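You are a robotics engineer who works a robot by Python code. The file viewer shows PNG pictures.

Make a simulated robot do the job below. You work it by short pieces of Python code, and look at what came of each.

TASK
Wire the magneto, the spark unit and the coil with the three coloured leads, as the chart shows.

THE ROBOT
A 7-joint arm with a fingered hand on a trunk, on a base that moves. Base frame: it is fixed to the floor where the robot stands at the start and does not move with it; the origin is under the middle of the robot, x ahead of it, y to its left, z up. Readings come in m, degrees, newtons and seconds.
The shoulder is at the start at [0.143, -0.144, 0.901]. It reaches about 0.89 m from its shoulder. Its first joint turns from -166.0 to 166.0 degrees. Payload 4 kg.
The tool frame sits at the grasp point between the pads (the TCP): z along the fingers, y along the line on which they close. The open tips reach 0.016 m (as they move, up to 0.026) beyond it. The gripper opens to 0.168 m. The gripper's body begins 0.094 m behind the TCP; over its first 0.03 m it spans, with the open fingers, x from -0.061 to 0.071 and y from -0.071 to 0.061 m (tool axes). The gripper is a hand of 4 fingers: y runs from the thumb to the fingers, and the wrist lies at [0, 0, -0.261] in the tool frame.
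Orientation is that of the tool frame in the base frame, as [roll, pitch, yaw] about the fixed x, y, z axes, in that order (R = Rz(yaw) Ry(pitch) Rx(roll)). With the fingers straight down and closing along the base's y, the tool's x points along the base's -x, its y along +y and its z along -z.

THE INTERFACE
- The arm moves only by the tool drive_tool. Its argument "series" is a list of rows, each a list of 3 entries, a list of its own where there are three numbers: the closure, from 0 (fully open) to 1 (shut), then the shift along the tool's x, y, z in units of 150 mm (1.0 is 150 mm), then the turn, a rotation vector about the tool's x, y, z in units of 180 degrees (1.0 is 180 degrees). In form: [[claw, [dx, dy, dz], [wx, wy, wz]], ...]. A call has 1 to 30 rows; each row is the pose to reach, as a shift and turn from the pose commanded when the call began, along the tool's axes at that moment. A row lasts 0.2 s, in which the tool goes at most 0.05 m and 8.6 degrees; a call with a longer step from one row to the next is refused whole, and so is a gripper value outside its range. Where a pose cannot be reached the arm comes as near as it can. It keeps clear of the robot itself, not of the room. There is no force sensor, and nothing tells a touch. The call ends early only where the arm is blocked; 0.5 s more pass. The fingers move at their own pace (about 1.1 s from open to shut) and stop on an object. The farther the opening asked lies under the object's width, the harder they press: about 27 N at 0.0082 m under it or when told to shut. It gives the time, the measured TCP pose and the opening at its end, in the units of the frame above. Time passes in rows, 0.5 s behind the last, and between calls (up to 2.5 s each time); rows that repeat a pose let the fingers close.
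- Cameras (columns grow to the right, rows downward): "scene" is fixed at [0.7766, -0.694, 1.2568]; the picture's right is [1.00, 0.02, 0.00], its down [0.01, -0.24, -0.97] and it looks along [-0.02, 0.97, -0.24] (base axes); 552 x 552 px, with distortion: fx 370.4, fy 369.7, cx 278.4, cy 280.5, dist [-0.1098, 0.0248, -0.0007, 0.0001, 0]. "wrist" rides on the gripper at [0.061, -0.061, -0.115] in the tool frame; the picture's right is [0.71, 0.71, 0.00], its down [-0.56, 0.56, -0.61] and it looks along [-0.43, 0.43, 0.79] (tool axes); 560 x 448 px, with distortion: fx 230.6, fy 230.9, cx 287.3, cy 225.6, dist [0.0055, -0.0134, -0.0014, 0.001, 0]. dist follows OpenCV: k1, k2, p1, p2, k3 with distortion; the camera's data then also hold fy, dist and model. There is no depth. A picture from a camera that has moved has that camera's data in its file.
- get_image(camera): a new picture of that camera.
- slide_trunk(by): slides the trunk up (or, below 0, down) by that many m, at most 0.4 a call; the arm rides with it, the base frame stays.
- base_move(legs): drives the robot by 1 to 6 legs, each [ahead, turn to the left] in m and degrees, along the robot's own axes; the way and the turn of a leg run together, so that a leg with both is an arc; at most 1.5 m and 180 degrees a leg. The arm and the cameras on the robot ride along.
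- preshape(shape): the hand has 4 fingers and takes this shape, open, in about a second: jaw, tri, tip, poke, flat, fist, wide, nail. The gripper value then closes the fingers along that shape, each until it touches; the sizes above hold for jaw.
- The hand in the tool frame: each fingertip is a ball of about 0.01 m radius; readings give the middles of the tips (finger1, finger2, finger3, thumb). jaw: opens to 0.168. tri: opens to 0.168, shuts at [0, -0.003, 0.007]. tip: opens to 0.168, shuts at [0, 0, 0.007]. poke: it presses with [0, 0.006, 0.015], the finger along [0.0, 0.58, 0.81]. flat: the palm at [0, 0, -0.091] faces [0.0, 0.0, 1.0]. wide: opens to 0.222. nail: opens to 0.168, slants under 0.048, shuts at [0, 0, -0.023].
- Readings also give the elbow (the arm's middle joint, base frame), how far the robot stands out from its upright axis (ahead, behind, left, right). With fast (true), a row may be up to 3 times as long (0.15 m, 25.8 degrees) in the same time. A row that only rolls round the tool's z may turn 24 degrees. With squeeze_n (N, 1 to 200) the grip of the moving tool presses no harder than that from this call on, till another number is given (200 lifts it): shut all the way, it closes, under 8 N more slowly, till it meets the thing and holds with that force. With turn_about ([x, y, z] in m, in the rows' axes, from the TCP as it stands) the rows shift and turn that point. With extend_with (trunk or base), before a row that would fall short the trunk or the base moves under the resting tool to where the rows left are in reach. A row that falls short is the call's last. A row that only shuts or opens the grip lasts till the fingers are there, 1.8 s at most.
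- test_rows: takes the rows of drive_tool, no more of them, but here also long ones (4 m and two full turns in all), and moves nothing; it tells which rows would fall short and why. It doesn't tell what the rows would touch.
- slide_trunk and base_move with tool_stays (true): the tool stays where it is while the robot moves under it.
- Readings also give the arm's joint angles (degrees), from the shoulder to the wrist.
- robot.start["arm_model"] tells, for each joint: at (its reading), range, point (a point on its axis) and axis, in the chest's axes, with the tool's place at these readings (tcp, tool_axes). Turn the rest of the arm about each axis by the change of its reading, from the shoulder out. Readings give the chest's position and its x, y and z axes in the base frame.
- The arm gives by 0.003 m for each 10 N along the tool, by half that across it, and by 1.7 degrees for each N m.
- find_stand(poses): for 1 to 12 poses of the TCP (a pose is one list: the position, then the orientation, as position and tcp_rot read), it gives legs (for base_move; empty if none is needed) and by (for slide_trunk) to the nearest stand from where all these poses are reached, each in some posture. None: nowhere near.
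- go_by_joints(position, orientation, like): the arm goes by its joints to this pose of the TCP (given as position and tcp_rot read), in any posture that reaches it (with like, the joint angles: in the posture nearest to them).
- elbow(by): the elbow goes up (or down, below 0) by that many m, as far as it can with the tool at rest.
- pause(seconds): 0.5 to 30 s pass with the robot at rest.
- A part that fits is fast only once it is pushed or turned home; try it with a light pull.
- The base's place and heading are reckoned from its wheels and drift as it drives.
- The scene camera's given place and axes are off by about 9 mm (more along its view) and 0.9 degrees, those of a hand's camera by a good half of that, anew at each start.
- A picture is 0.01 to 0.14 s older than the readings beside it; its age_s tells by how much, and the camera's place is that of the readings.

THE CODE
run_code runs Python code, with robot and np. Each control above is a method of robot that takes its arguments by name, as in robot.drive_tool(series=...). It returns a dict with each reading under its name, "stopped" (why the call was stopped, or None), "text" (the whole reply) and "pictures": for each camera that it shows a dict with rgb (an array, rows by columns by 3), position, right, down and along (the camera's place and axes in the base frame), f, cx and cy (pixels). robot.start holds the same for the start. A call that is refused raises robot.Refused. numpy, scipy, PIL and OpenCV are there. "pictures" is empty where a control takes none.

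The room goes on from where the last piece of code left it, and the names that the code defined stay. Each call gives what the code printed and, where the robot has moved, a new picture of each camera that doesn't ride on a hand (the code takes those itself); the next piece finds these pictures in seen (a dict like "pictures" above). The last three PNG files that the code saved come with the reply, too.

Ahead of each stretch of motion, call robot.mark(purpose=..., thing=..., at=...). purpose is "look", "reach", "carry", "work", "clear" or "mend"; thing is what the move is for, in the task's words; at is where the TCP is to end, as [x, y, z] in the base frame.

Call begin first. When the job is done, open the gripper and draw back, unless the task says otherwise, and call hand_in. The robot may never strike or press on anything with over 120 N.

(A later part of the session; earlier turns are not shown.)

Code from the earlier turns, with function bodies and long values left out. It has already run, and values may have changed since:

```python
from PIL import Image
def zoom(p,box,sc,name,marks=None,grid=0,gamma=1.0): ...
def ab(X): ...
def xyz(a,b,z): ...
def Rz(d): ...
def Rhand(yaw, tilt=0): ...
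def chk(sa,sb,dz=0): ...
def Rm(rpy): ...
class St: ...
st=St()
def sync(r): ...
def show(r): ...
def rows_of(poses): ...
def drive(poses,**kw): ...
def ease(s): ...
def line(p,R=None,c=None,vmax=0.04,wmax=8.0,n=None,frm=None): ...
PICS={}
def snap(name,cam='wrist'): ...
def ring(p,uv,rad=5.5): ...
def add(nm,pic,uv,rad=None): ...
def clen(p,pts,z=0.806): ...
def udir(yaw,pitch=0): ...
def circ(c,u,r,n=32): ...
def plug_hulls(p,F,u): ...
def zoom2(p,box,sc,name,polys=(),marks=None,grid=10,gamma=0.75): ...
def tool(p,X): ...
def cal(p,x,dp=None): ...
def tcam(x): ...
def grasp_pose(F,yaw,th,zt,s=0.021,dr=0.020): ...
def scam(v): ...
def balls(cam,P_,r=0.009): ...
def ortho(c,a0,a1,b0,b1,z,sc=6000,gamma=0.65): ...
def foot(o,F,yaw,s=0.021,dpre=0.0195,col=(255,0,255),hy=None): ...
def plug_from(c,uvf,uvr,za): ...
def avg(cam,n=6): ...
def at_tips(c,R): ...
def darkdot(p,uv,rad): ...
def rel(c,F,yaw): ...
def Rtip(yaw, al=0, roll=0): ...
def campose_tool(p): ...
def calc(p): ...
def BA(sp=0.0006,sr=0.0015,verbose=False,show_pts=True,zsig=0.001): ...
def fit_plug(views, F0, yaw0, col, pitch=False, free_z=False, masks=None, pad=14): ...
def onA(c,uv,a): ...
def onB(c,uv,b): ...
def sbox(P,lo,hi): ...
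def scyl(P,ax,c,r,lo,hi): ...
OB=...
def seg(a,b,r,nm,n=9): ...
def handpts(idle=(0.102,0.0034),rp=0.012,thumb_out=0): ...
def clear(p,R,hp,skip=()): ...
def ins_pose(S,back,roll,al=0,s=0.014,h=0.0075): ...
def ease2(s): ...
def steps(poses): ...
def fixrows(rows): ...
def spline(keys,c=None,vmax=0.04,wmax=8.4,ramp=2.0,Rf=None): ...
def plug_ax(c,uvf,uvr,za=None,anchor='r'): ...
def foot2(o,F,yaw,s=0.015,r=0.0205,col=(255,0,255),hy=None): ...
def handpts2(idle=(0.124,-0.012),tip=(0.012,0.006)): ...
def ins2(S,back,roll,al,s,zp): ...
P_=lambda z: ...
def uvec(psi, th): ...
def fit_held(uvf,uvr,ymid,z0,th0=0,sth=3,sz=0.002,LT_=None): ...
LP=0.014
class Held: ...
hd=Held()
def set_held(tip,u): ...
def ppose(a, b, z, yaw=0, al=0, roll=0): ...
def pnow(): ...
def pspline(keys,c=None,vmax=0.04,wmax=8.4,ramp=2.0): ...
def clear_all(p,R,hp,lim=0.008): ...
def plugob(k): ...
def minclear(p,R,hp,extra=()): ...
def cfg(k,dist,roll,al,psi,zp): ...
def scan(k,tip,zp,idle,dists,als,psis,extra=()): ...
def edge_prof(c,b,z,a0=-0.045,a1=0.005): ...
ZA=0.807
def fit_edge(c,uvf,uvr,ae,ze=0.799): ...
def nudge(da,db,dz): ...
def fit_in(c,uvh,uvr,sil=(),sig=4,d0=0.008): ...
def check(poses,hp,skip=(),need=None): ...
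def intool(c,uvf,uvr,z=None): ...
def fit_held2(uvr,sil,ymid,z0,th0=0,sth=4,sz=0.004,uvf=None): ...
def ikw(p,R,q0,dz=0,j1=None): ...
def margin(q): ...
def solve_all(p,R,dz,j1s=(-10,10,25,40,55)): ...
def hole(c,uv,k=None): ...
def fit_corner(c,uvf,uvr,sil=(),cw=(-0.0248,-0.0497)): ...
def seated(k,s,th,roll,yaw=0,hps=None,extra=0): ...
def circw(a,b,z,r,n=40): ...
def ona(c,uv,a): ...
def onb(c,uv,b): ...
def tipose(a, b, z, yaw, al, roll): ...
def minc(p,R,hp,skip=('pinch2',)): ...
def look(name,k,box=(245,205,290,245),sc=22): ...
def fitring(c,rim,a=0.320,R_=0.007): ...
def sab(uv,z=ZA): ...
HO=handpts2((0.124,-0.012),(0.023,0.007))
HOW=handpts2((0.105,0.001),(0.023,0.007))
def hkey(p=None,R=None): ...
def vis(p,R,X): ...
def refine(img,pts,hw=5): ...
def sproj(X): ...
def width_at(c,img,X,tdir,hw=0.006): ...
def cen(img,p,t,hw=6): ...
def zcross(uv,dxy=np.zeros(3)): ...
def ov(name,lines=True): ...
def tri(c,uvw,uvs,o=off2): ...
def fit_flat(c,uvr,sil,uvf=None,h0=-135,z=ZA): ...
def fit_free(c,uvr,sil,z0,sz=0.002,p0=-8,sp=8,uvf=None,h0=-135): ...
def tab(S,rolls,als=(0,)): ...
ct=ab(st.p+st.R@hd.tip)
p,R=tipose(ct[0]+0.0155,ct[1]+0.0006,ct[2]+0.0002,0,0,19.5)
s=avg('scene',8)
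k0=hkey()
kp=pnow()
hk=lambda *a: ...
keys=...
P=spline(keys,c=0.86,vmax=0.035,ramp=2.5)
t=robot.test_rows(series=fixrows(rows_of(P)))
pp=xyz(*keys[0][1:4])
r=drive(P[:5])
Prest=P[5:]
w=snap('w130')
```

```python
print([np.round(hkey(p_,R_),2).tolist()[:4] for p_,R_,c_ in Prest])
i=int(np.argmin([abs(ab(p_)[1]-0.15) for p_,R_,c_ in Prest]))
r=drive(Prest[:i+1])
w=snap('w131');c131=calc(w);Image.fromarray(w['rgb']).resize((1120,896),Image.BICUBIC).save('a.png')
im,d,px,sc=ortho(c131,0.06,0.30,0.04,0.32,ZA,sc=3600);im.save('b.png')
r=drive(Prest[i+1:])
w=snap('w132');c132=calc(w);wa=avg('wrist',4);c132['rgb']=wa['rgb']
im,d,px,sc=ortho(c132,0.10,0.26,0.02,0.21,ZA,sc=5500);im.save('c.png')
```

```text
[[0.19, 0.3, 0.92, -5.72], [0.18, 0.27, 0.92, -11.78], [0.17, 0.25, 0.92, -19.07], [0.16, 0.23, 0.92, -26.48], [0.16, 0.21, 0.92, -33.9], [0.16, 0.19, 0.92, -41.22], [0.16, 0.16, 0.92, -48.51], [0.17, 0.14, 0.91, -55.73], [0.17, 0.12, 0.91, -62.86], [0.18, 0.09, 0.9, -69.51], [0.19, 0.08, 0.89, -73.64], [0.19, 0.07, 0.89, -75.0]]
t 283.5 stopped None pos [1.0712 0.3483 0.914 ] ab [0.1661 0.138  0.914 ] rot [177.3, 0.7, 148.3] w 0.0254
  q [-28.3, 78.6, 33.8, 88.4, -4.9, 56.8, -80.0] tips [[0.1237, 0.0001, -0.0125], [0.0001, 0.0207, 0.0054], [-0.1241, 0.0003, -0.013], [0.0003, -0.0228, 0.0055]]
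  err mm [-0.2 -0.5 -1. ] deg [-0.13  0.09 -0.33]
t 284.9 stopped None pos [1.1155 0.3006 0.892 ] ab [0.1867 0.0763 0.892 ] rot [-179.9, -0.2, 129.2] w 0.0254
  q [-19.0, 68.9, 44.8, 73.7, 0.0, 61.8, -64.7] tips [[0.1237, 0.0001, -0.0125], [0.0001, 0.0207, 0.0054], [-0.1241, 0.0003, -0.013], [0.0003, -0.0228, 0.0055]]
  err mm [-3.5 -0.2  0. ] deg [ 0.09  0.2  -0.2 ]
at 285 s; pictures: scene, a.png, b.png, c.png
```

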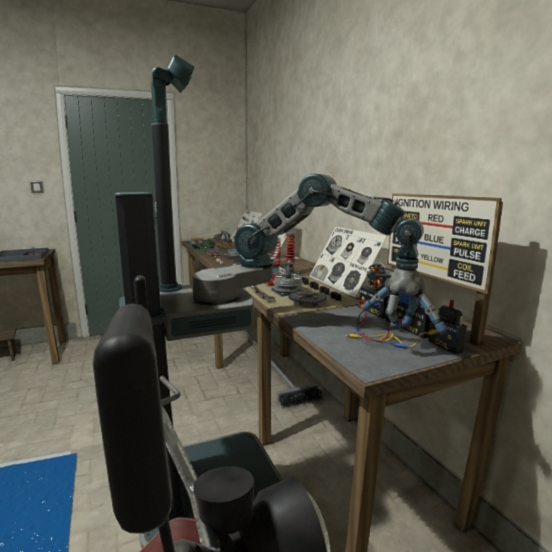

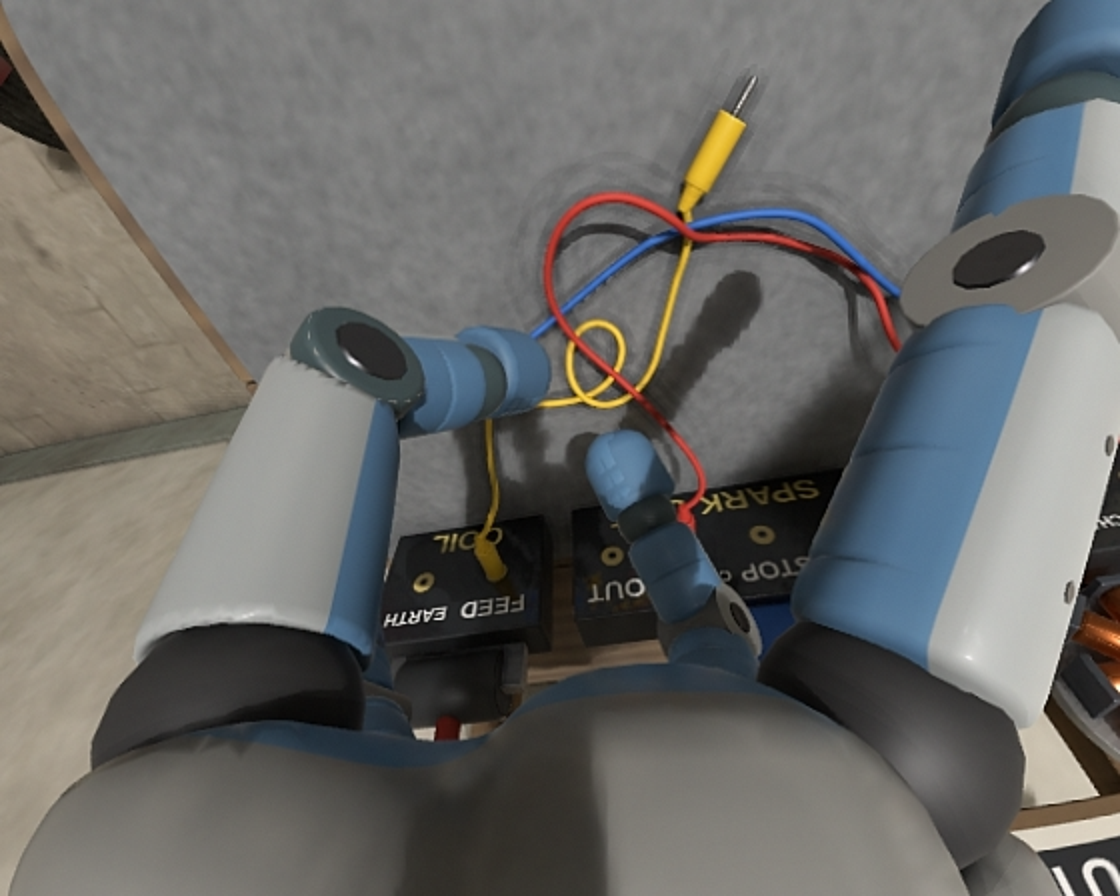

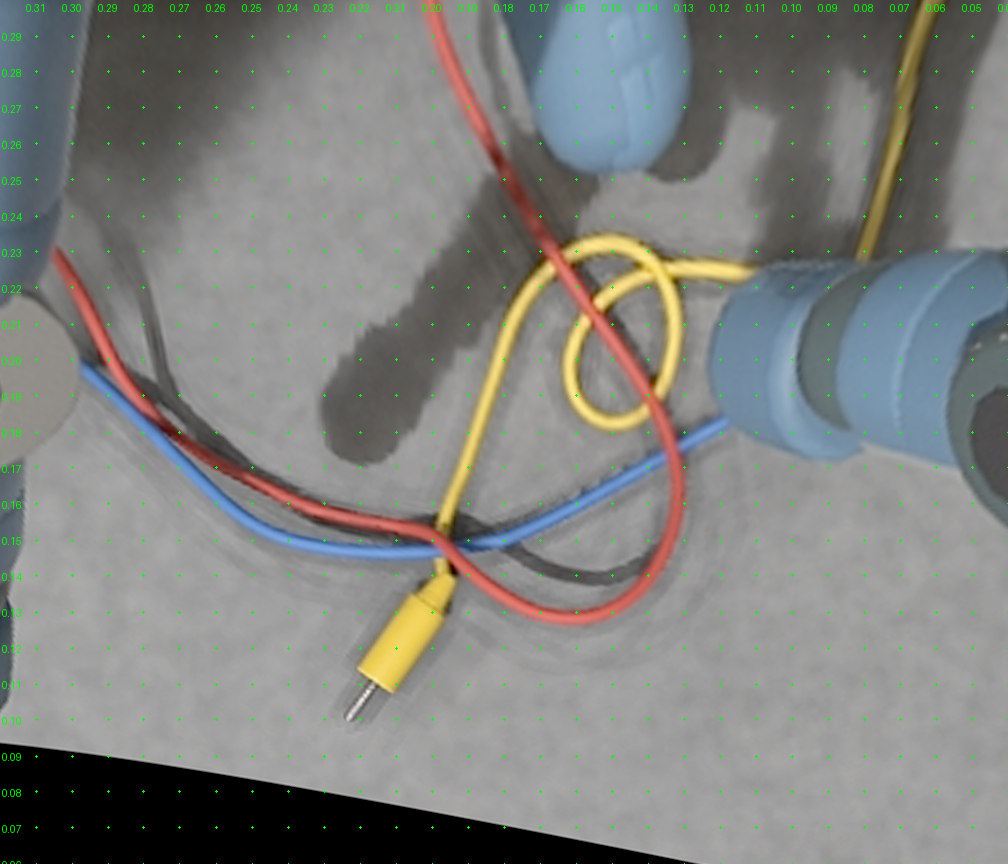

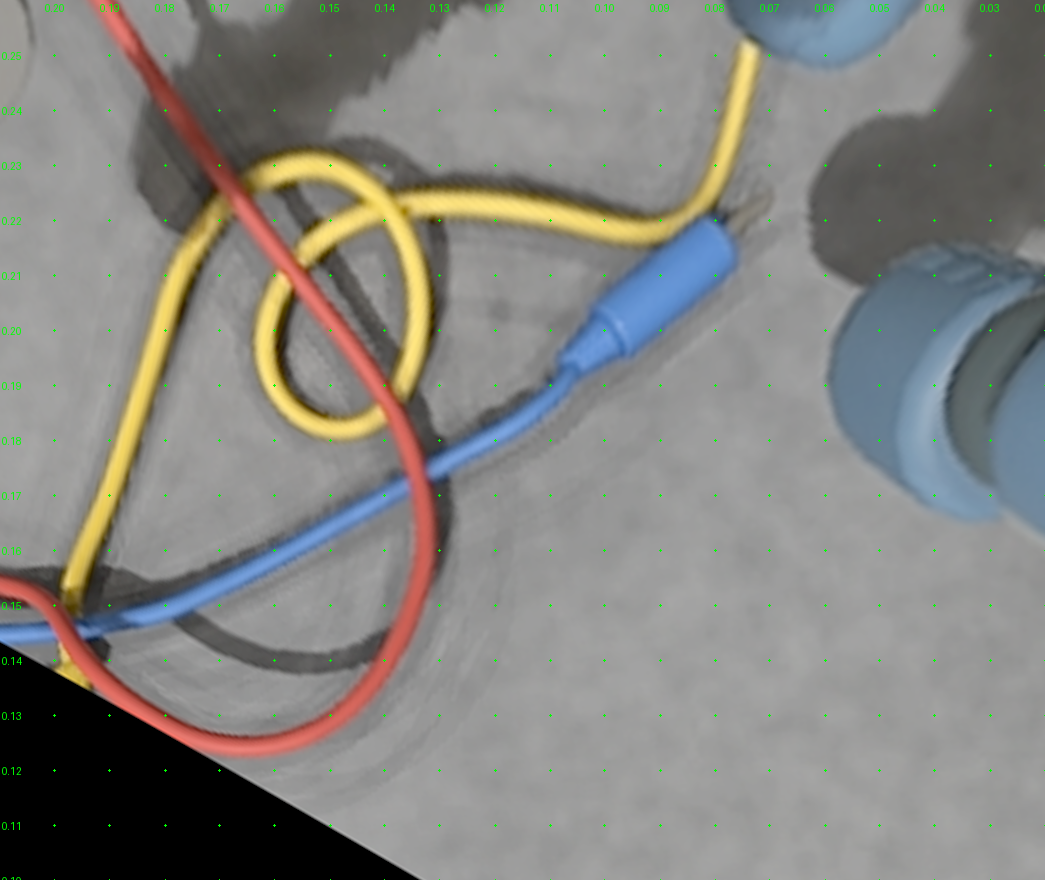

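```python
zoom(wa,(270,135,350,205),12,'a.png',grid=5,gamma=0.7)
def reach(poses):
    t=robot.test_rows(series=fixrows(rows_of(poses)));return t['text'].split('fingertips')[0][:500]
for be in (0.22,0.25,0.28):
    K=[(0.2033,0.0937,0.819,-47,0),(0.165,0.088,0.819,-60,-2),(0.12,0.10,0.819,-85,-2),(0.08,0.135,0.819,-115,-2),(0.04,0.185,0.819,-150,-3),(0.012,be-0.012,0.819,-175,-5),(-0.015,be,0.819,-180,-5),(-0.03,be,0.811,-180,-5),(-0.028,be,0.87,-180,-5)]
    print(be,reach([(xyz(*k[:3]),Rtip(k[3],k[4],0),0.9) for k in K]))
```

```text
0.22 every row is in reach

0.25 every row is in reach

0.28 would fall short: row 9 (row 9: the arm would meet the robot's body; short by 0.039 m and 0.0 degrees; the last pose is in reach with the trunk moved by -0.1 m; with extend_with the robot looks for a place from which the rows are in reach)
at 285 s; pictures: scene, a.png
```

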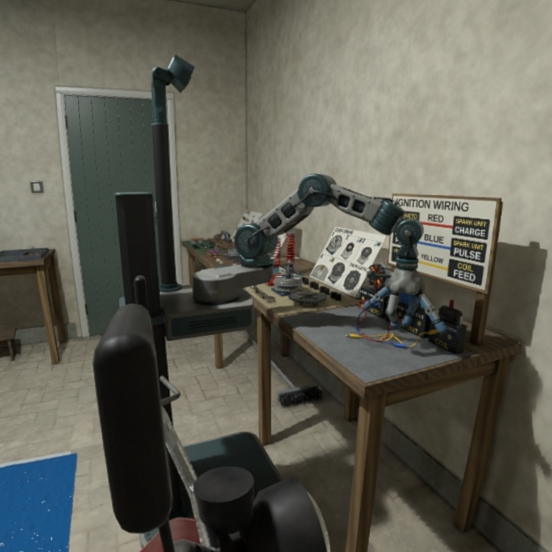

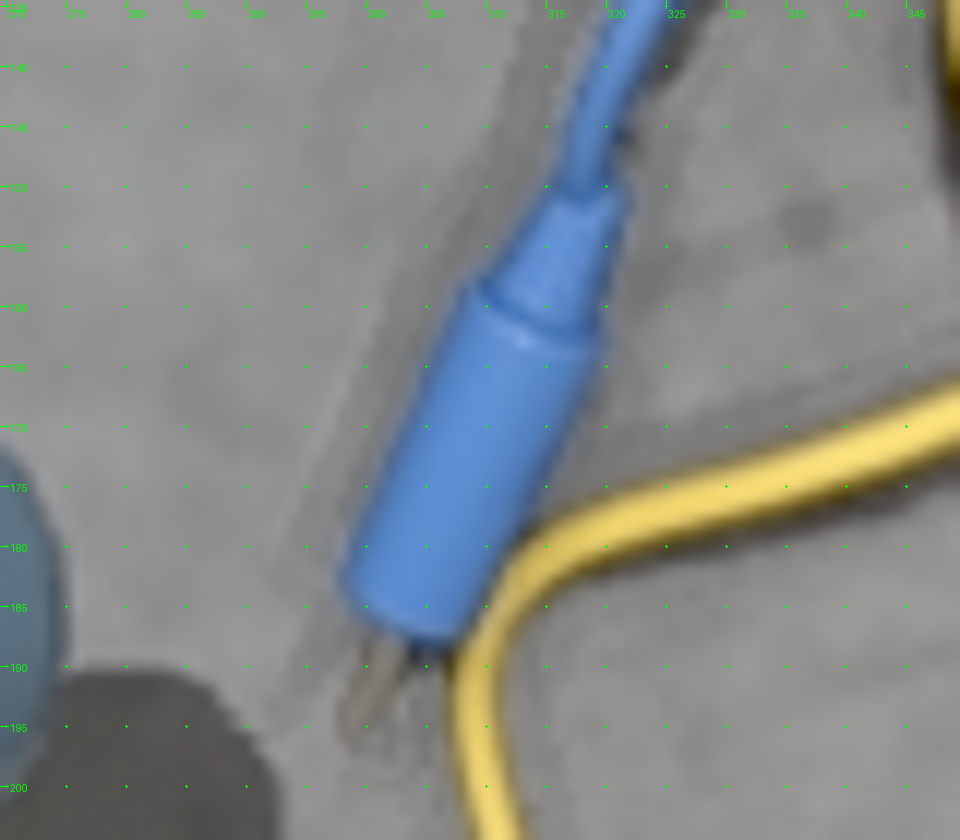

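```python
tp,u,hdg=fit_flat(c132,(318.8,150.5),[(308.3,159),(303,170.5),(298,182),(319.6,164),(314,176.8),(308,188),(303,187.3)],uvf=(298.7,196),h0=-47)
m=ab(tp-u*(LP+0.0205));print(m)
nrm=np.array([-np.sin(np.radians(hdg)),np.cos(np.radians(hdg))])
tg=m[:2]-0.001*nrm+[0.0024,-0.0003]
k0=hkey()
keys=[(0,*k0),(1,tg[0]-0.002,tg[1]-0.002,0.85,hdg-5,0,0),(1.6,*tg,0.829,hdg,0,0)]
P=spline(keys,c=0.895,vmax=0.02,ramp=2);print(len(P));steps(P);check(P,HO,need=0.004)
robot.mark(purpose='reach',thing='blue lead, second plug',at=xyz(*tg,0.819).tolist())
r=drive(P)
w=snap('w133');c133=calc(w);wa=avg('wrist',3);zoom(wa,(220,150,360,260),7,'a.png',grid=10,gamma=0.7)
print(np.round((xyz(*m)-c133['t'])@c133['Rtc']*1000,1))
```

```text
tip [0.2248 0.0695 0.807 ] heading -49.7 s14 [0.2067 0.0908 0.807 ] [ 0.1 -0.3  0.9  0.1 -0.2  0.8  0.2 -0.1 -0.4 -0.5  0.9]
[0.2025 0.0958 0.807 ]
6
max step 0.0177 7.2
clearance (np.float64(0.0105), 'table', 'pinch2', 5)
t 286.6 stopped None pos [1.121  0.3249 0.8286] ab [0.2017 0.0961 0.8286] rot [179.9, -0.2, 154.7] w 0.0186
  q [-19.5, 66.8, 50.6, 76.8, -0.2, 52.7, -87.4] tips [[0.1237, 0.0001, -0.0125], [-0.0003, 0.0188, 0.0059], [-0.1241, 0.0003, -0.013], [-0.0003, -0.0179, 0.0066]]
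  err mm [-2.7  0.2 -0.4] deg [ 0.18  0.14 -0.03]
[-0.7  0.3 21.8]
at 287 s; pictures: scene, a.png
```

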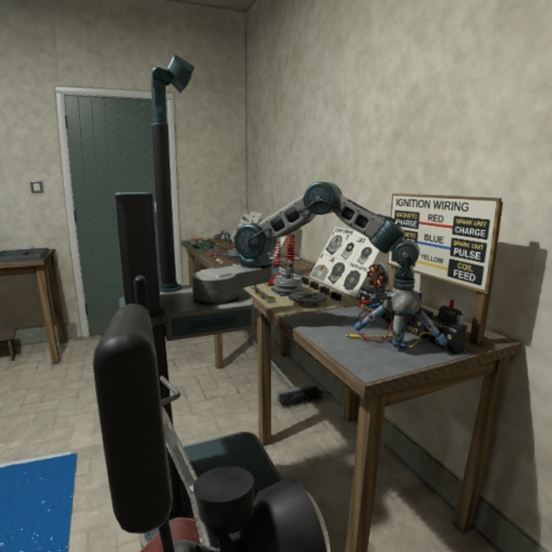

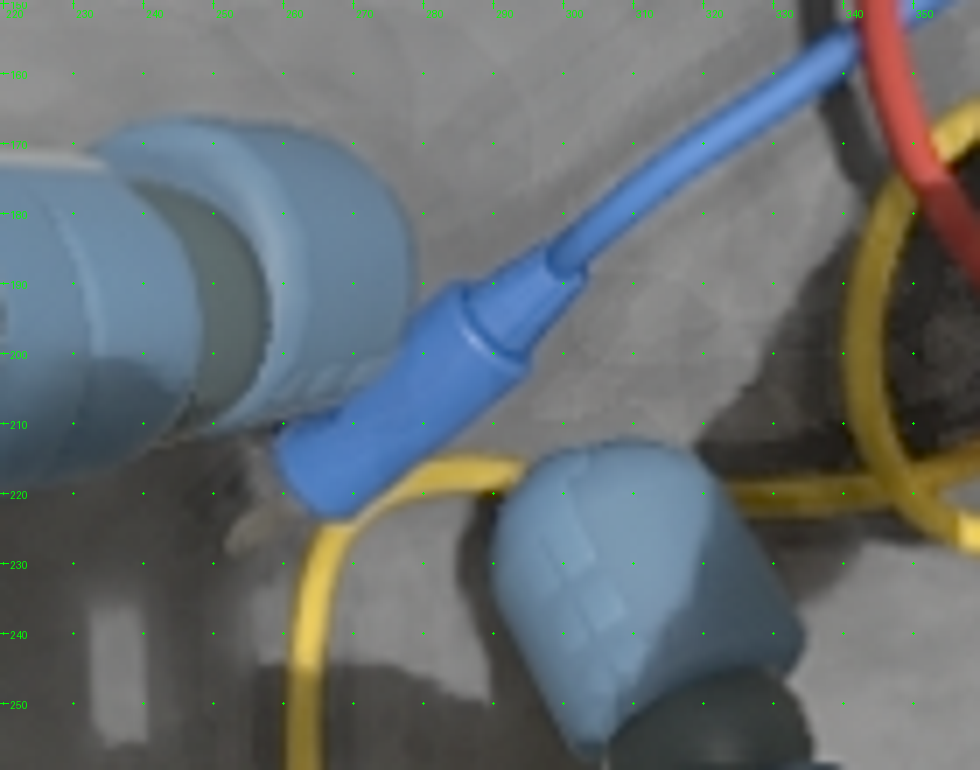

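```python
p1=nudge(-0.0008*nrm[0],-0.0008*nrm[1],-0.0098)
P=line(p1,st.R,0.895,n=3)+[(p1,st.R,1.0)]
r=drive(P,squeeze_n=3)
w=snap('w134');c134=calc(w);wa=avg('wrist',2);zoom(wa,(220,150,360,260),7,'a.png',grid=10,gamma=0.7)
```

```text
t 289.0 stopped None pos [1.1225 0.3242 0.8229] ab [0.2028 0.0949 0.8229] rot [179.6, -0.1, 154.7] w 0.0075
  q [-19.6, 67.0, 51.3, 77.2, -0.7, 51.5, -87.3] tips [[0.1139, -0.0001, -0.0047], [0.0001, 0.017, 0.0073], [-0.1127, 0.0, -0.0039], [-0.0009, -0.0082, 0.0059]]
  err mm [-0.9  0.3  3.7] deg [ 0.4  -0.08 -0.03]
at 289 s; pictures: scene, a.png
```

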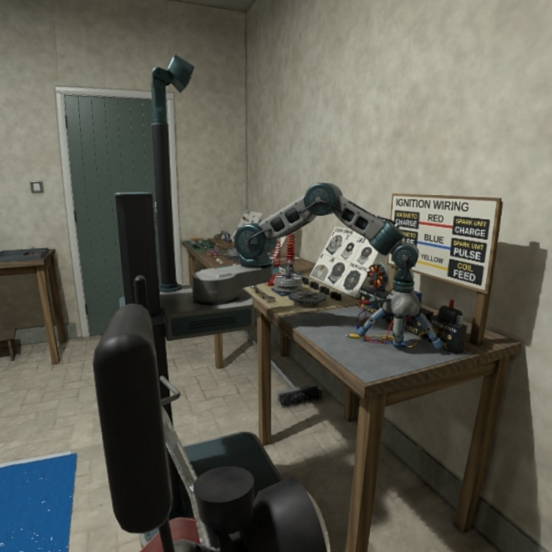

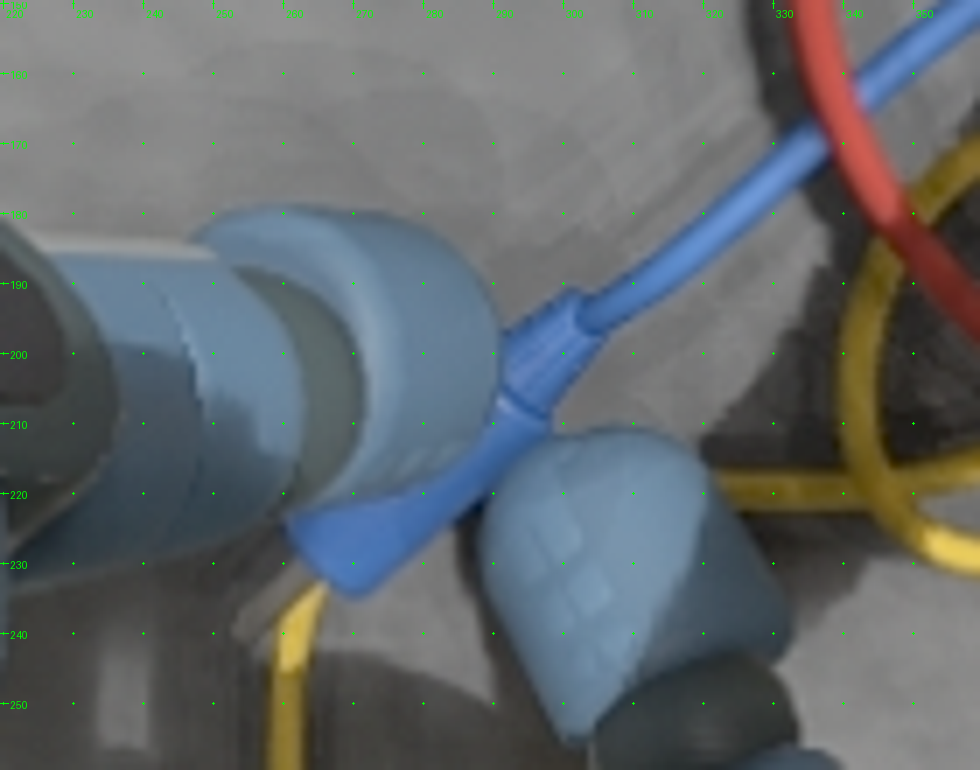

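```python
robot.mark(purpose='mend',thing='blue lead, second plug (fingertip stood on the yellow cable)',at=nudge(-0.012*nrm[0],-0.012*nrm[1],0).tolist())
nn=lambda d,dz:nudge(-d*nrm[0],-d*nrm[1],dz)
P=[(nn(0.001,0.003),st.R,0.91),(nn(0.005,0.0033),st.R,0.91),(nn(0.009,0.0022),st.R,0.91),(nn(0.012,0.0003),st.R,0.91),(nn(0.0125,-0.0003),st.R,0.91),(nn(0.0125,-0.0003),st.R,1.0)]
r=drive(P,squeeze_n=3)
w=snap('w135');c135=calc(w);wa=avg('wrist',2);zoom(wa,(220,150,360,260),7,'a.png',grid=10,gamma=0.7)
```

```text
t 292.0 stopped None pos [1.1174 0.3145 0.8226] ab [0.1942 0.0882 0.8226] rot [179.7, 0.0, 154.8] w 0.0045
  q [-19.0, 67.7, 51.0, 77.7, -0.6, 51.3, -88.6] tips [[0.116, 0.0002, -0.0061], [-0.0001, 0.0186, 0.0058], [-0.116, 0.0003, -0.0045], [-0.0001, -0.0029, 0.0064]]
  err mm [-0.6  1.9  3.7] deg [ 0.27 -0.13  0.07]
at 292 s; pictures: scene, a.png
```

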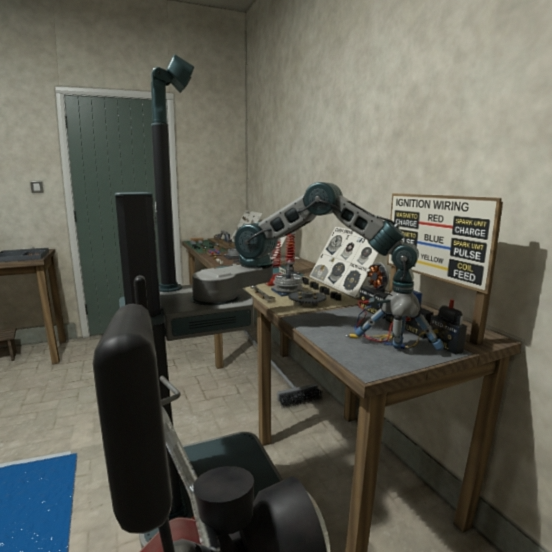

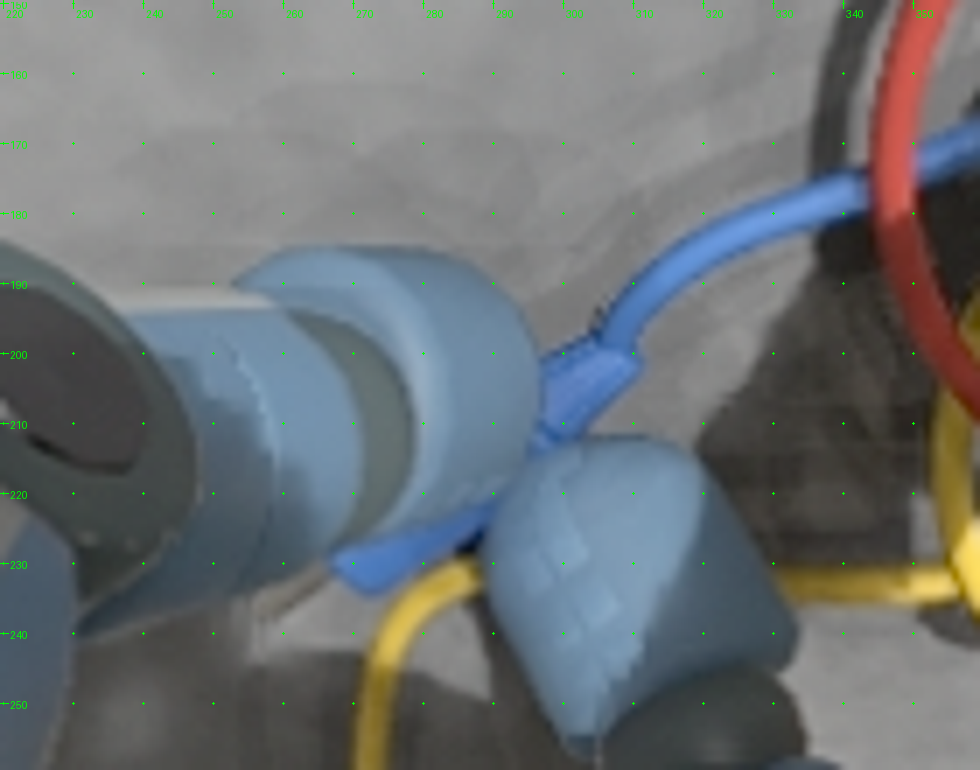

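```python
p1=nudge(0,0,0.0038);p2=nudge(0,0,0.0031)
r=drive([(p1,st.R,0.885),(p1,st.R,0.885),(p2,st.R,0.885)],squeeze_n=3)
w=snap('w136');zoom(w,(220,150,360,260),7,'a.png',grid=10,gamma=0.7)
r=drive([(p2,st.R,1.0)],squeeze_n=3)
w=snap('w137');c137=calc(w);wa=avg('wrist',2);zoom(wa,(220,150,360,260),7,'b.png',grid=10,gamma=0.7)
```

```text
t 293.1 stopped None pos [1.1159 0.3117 0.8226] ab [0.1916 0.0862 0.8226] rot [179.9, -0.1, 154.7] w 0.0186
  q [-18.9, 67.6, 50.8, 77.8, -0.3, 51.5, -88.7] tips [[0.1234, -0.0001, -0.0127], [0.0, 0.0204, 0.007], [-0.1243, 0.0002, -0.0123], [0.0001, -0.0186, 0.0064]]
  err mm [-2.1 -0.9  0.6] deg [ 0.13  0.05 -0.03]
t 294.6 stopped None pos [1.116  0.3122 0.8225] ab [0.1919 0.0866 0.8225] rot [179.9, -0.1, 154.7] w 0.0039
  q [-18.9, 67.6, 50.8, 77.8, -0.3, 51.5, -88.7] tips [[0.1182, -0.0002, -0.0079], [-0.0004, 0.0162, 0.0067], [-0.1181, -0.0005, -0.0087], [-0.0001, -0.003, 0.006]]
  err mm [-2.  -0.4  0.5] deg [ 0.13  0.05 -0.03]
at 295 s; pictures: scene, a.png, b.png
```

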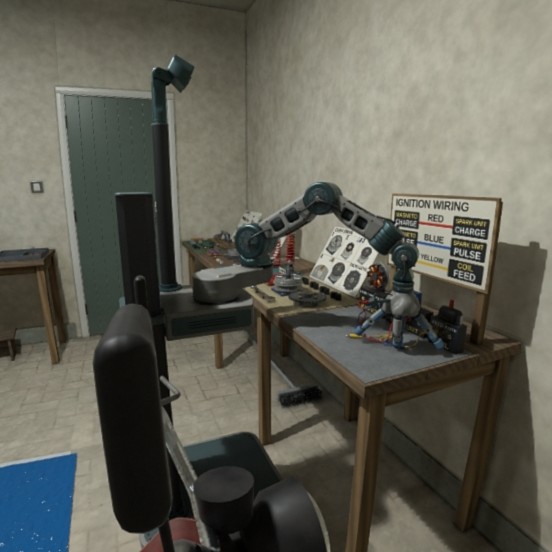

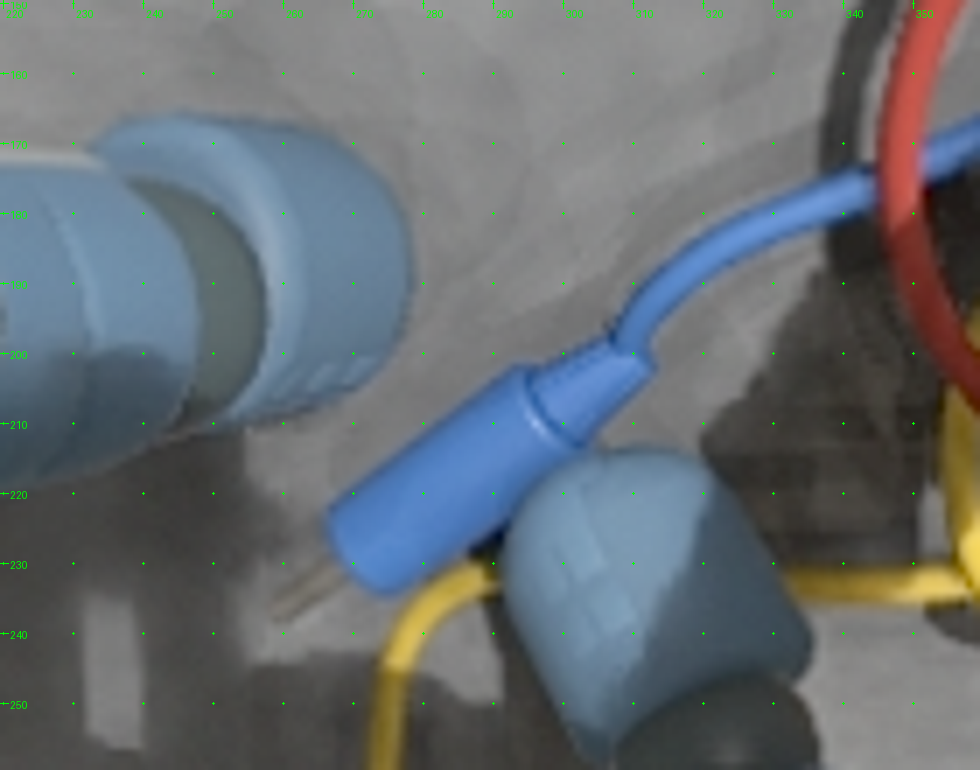

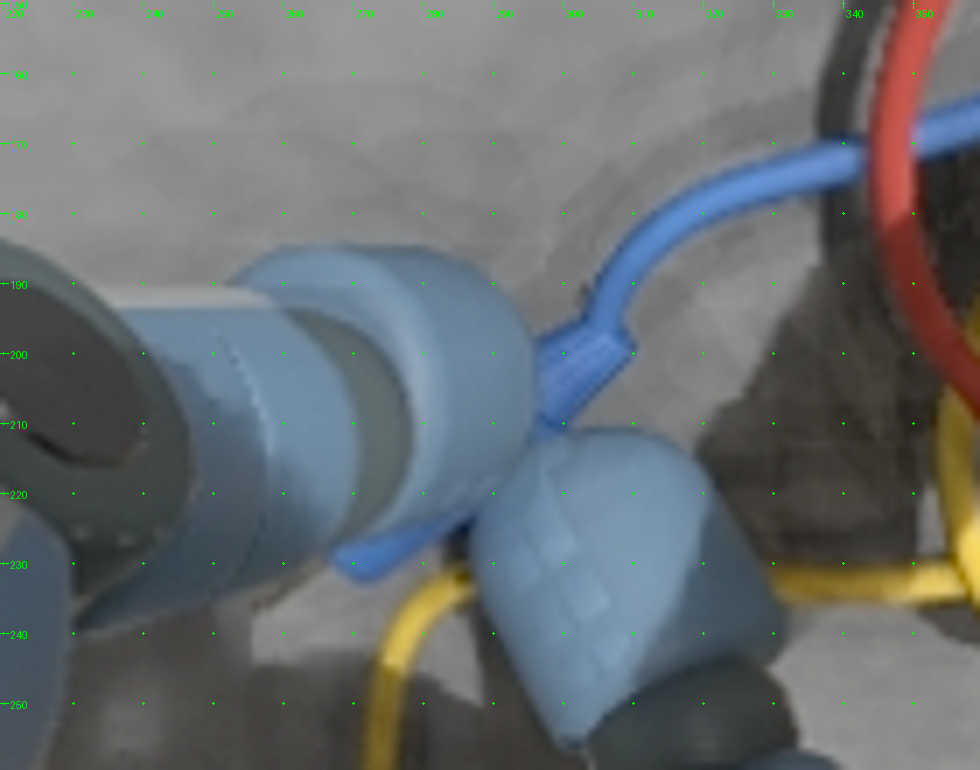

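```python
c136=calc(PICS['w136']);zoom(PICS['w136'],(250,185,325,245),13,'a.png',grid=5,gamma=0.7)
silb=[(266,223),(268,228.5),(272,233),(275.5,234.3),(285,228),(273,217),(283,209.3),(293,202)]
for sz in (0.0003,0.01):
    tp,u=fit_free(c136,(310.3,200),silb,ZA,sz=sz,p0=0,sp=1,uvf=(259.5,237.5),h0=-55)
zoom2(PICS['w136'],(250,185,325,245),13,'b.png',polys=plug_hulls(c136,tp-u*LP,u))
for k in ('w89','w90','w91','w116','w117','w118','w134','w135','w137'): print(k,ab(PICS[k]['tcp']),PICS[k]['tips'][[1,3]].tolist())
```

```text
tip [0.2201 0.0654 0.8066] heading -52.9 pitch -0.7 s13 [0.2038 0.087  0.8069] in tool [-7.6  8.8 15.9] [ 0.8 -0.5 -0.6 -0.1  0.2  0.9  1.4  0.7  0.4  0.7 -1.1 -0.1 -0.3 -0.7]
tip [0.2224 0.0649 0.8036] heading -53.2 pitch -0.1 s13 [0.2063 0.0865 0.8037] in tool [-9.5 10.3 19.2] [-0.5  0.2 -0.8 -0.3 -0.1  0.5  0.8  0.5  0.1  0.4 -0.9 -0.3 -0.3 -0.1]
w89 [0.0285 0.0531 0.82  ] [[0.0, 0.0188, 0.0072], [-0.0003, -0.0193, 0.0073]]
w90 [0.0285 0.0536 0.8204] [[0.0001, 0.0125, 0.0085], [-0.0005, -0.0124, 0.007]]
w91 [-0.0096 -0.0344  0.821 ] [[-0.0003, 0.0121, 0.007], [-0.0001, -0.0106, 0.008]]
w116 [0.0378 0.0063 0.8208] [[-0.0003, 0.0204, 0.0059], [0.0003, -0.0187, 0.0067]]
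w117 [0.0374 0.0062 0.8212] [[-0.0001, 0.0139, 0.0065], [0.0, -0.012, 0.0071]]
w118 [-0.0102 -0.0371  0.8198] [[-0.0001, 0.0139, 0.0065], [0.0005, -0.011, 0.0067]]
w134 [0.2028 0.0949 0.8229] [[0.0001, 0.017, 0.0073], [-0.0009, -0.0082, 0.0059]]
w135 [0.1942 0.0882 0.8226] [[-0.0001, 0.0186, 0.0058], [-0.0001, -0.0029, 0.0064]]
w137 [0.1919 0.0866 0.8225] [[-0.0004, 0.0162, 0.0067], [-0.0001, -0.003, 0.006]]
at 295 s; pictures: a.png, b.png
```

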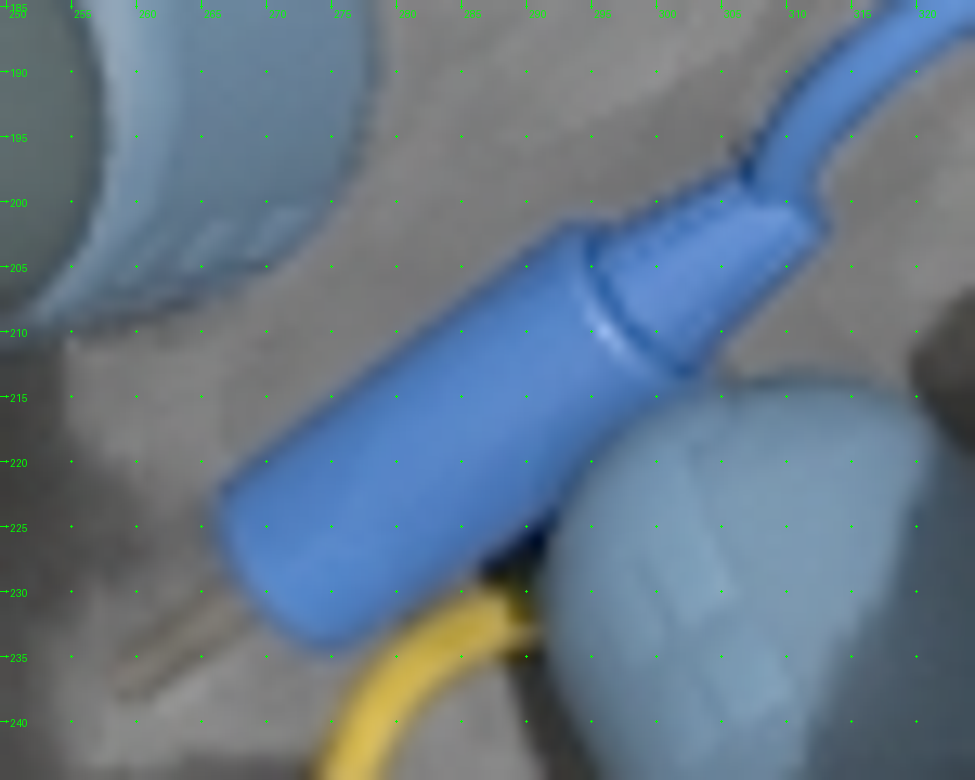

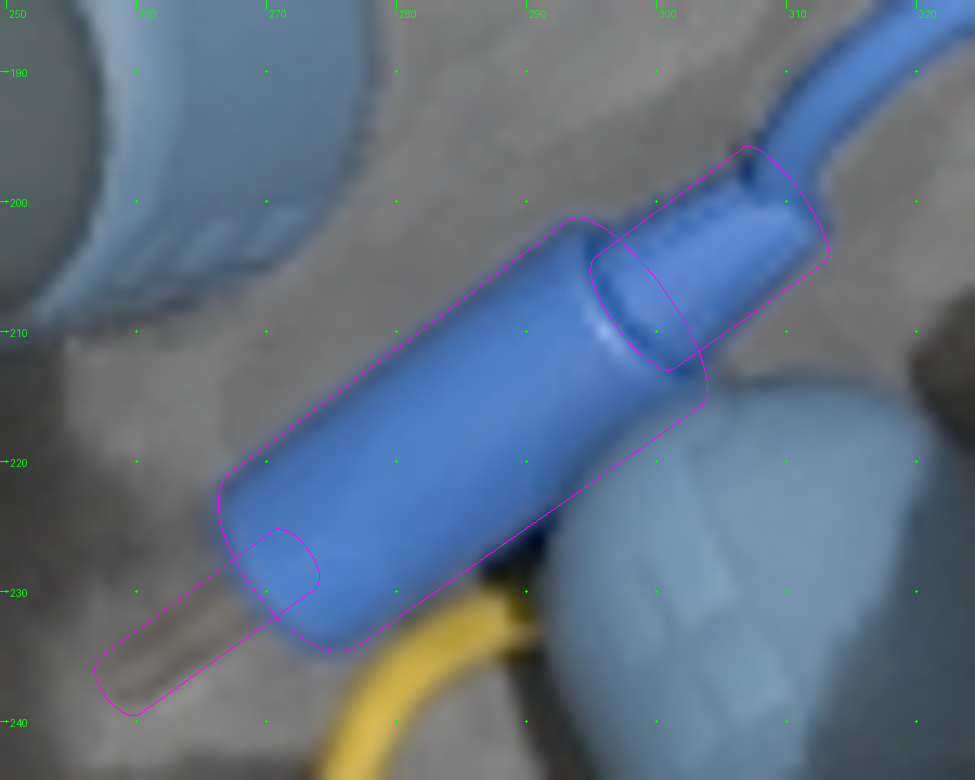

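```python
R0=Rtip(-52.5,0,0)
P=[(st.p,st.R,0.89),(xyz(0.1985,0.0902,0.8228),R0,0.89),(xyz(0.2008,0.0921,0.8222),R0,0.895),(xyz(0.2008,0.0921,0.8205),R0,0.90),(xyz(0.2008,0.0921,0.8196),R0,0.90)]
r=drive(P,squeeze_n=3)
w=snap('w138');c138=calc(w);zoom(w,(220,150,360,260),7,'a.png',grid=10,gamma=0.7)
print(np.round((xyz(0.1993,0.093,ZA)-c138['t'])@c138['Rtc']*1000,1))
```

```text
t 296.8 stopped None pos [1.1186 0.3222 0.8189] ab [0.1984 0.0947 0.8189] rot [179.9, -0.2, 151.7] w 0.0189
  q [-19.1, 66.7, 51.5, 77.3, -0.2, 51.4, -84.8] tips [[0.121, 0.0, -0.0104], [-0.0001, 0.0175, 0.0054], [-0.12, 0.0002, -0.0093], [-0.0003, -0.0155, 0.0062]]
  err mm [-3.2  1.4 -0.7] deg [ 0.18  0.13 -0.2 ]
[-0.8 -0.8 13. ]
at 297 s; pictures: scene, a.png
```

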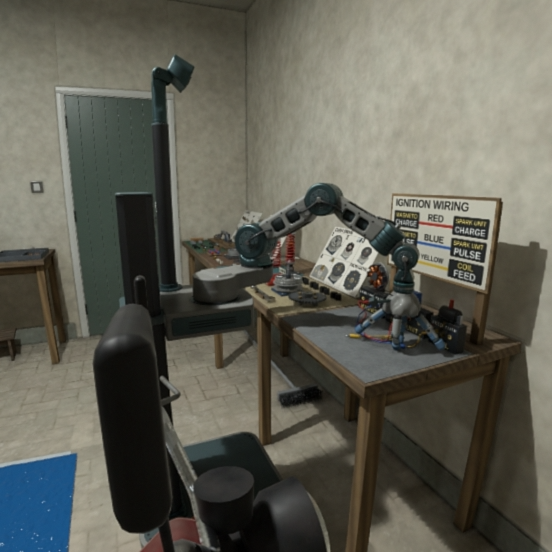

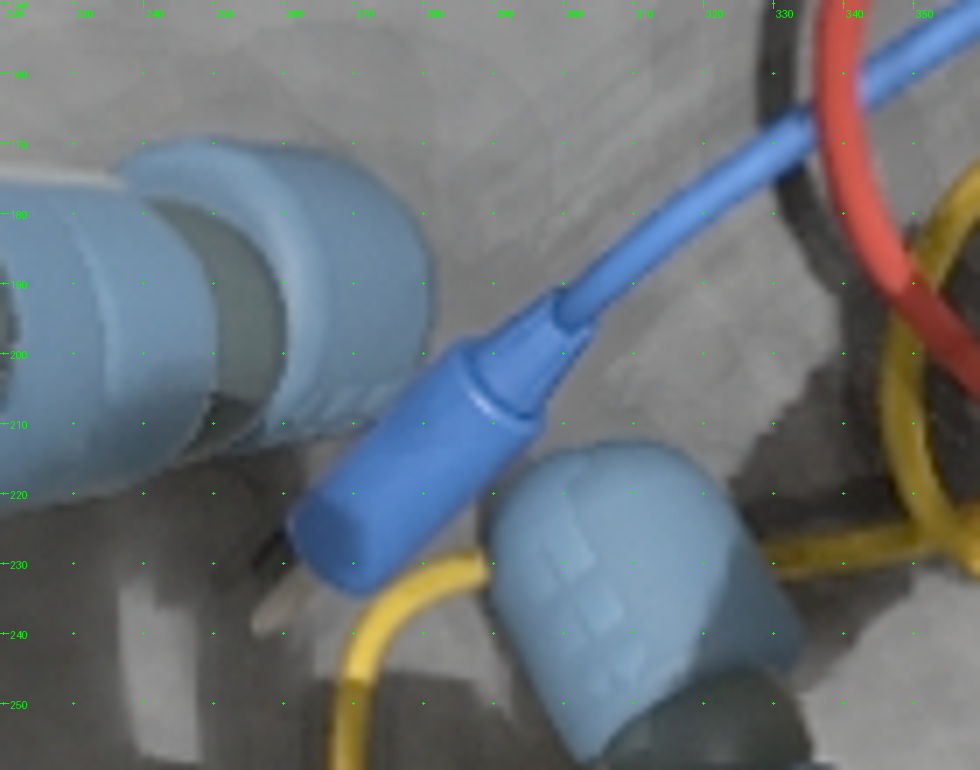

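```python
r=drive([(st.p,st.R,1.0)],squeeze_n=3)
w=snap('w139');c139=calc(w);zoom(w,(220,150,360,260),7,'a.png',grid=10,gamma=0.7)
k0=hkey()
keys=[(0,*k0),(0.5,0.186,0.086,0.8196,-55,-1,0),(1.1,0.162,0.086,0.8194,-63,-2,0),(2,0.12,0.10,0.8192,-86,-2.5,0),(3,0.082,0.135,0.819,-115,-2.5,0),(4,0.045,0.183,0.8188,-150,-3.5,0),(4.8,0.018,0.222,0.8188,-173,-5,0),(5.3,0.002,0.233,0.8188,-180,-5,0)]
Pd=spline(keys,c=1.0,vmax=0.014,wmax=6,ramp=3);print(len(Pd));steps(Pd);print(reach(Pd[:30]))
```

```text
t 298.1 stopped None pos [1.1191 0.3198 0.8207] ab [0.1979 0.0923 0.8207] rot [179.9, -0.2, 151.7] w 0.0031
  q [-19.1, 66.7, 51.4, 77.3, -0.2, 51.4, -84.8] tips [[0.1158, 0.0001, -0.0062], [-0.0001, 0.0138, 0.0071], [-0.1171, -0.0004, -0.0065], [0.0005, -0.0101, 0.0068]]
  err mm [-2.7 -1.   1.1] deg [ 0.18  0.13 -0.2 ]
28
max step 0.0127 5.6
every row is in reach
at 298 s; pictures: scene, a.png
```

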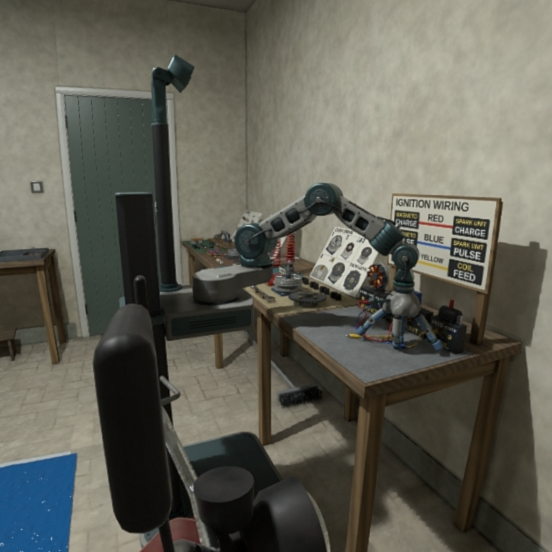

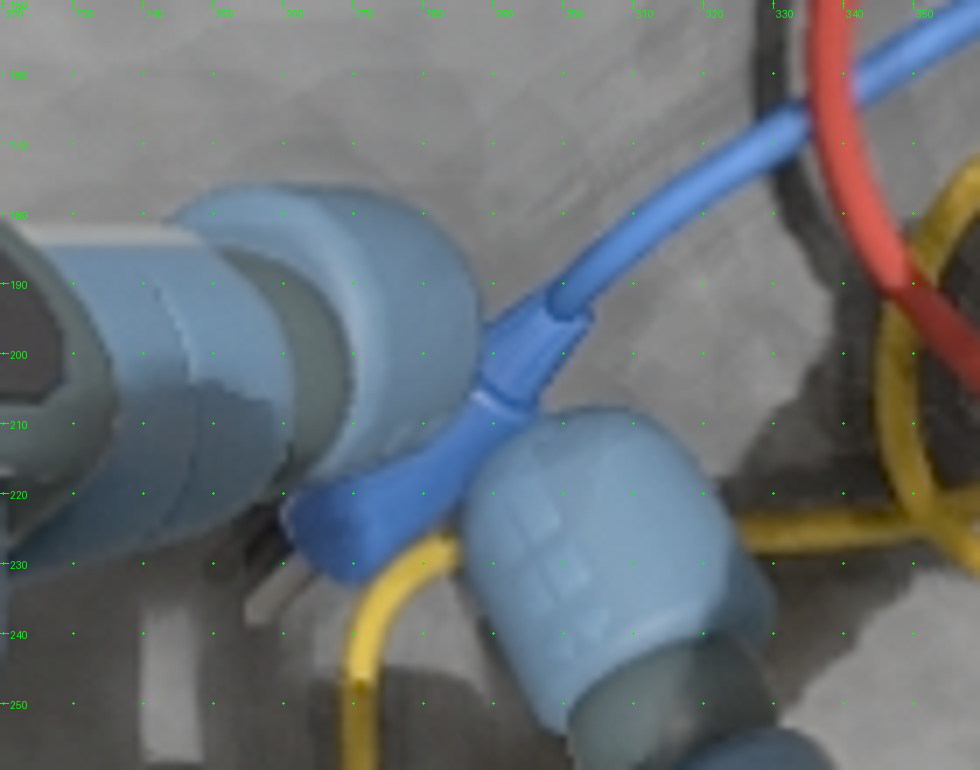

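```python
keys=[(0,*k0),(0.5,0.186,0.086,0.8186,-55,-1,0),(1.1,0.162,0.086,0.8185,-63,-2,0),(2,0.12,0.10,0.8185,-86,-2.5,0),(3,0.082,0.135,0.8185,-115,-2.5,0),(4,0.045,0.183,0.8185,-150,-3.5,0),(4.8,0.018,0.222,0.8185,-173,-5,0),(5.3,0.002,0.233,0.8185,-180,-5,0)]
Pd=spline(keys,c=1.0,vmax=0.014,wmax=6,ramp=3);print(len(Pd))
robot.mark(purpose='carry',thing='blue lead, second plug (slide to the bench edge for a deeper grip)',at=xyz(-0.015,0.235,0.8185).tolist())
r=drive(Pd[:11])
w=snap('w140');c140=calc(w);Image.fromarray(w['rgb']).resize((1120,896),Image.BICUBIC).save('a.png');zoom(w,(220,150,360,260),7,'b.png',grid=10,gamma=0.7)
```

```text
28
t 300.9 stopped None pos [1.0227 0.2993 0.821 ] ab [0.1016 0.1134 0.821 ] rot [179.9, -2.4, 106.8] w 0.0034
  q [-27.5, 85.4, 43.6, 93.1, -2.2, 45.1, -48.7] tips [[0.1125, 0.0, -0.0029], [0.0004, 0.0146, 0.0071], [-0.1118, -0.0007, -0.0026], [0.0, -0.0095, 0.0069]]
  err mm [-2.3  0.4  2.5] deg [-0.07 -0.12 -0.06]
at 301 s; pictures: scene, a.png, b.png
```

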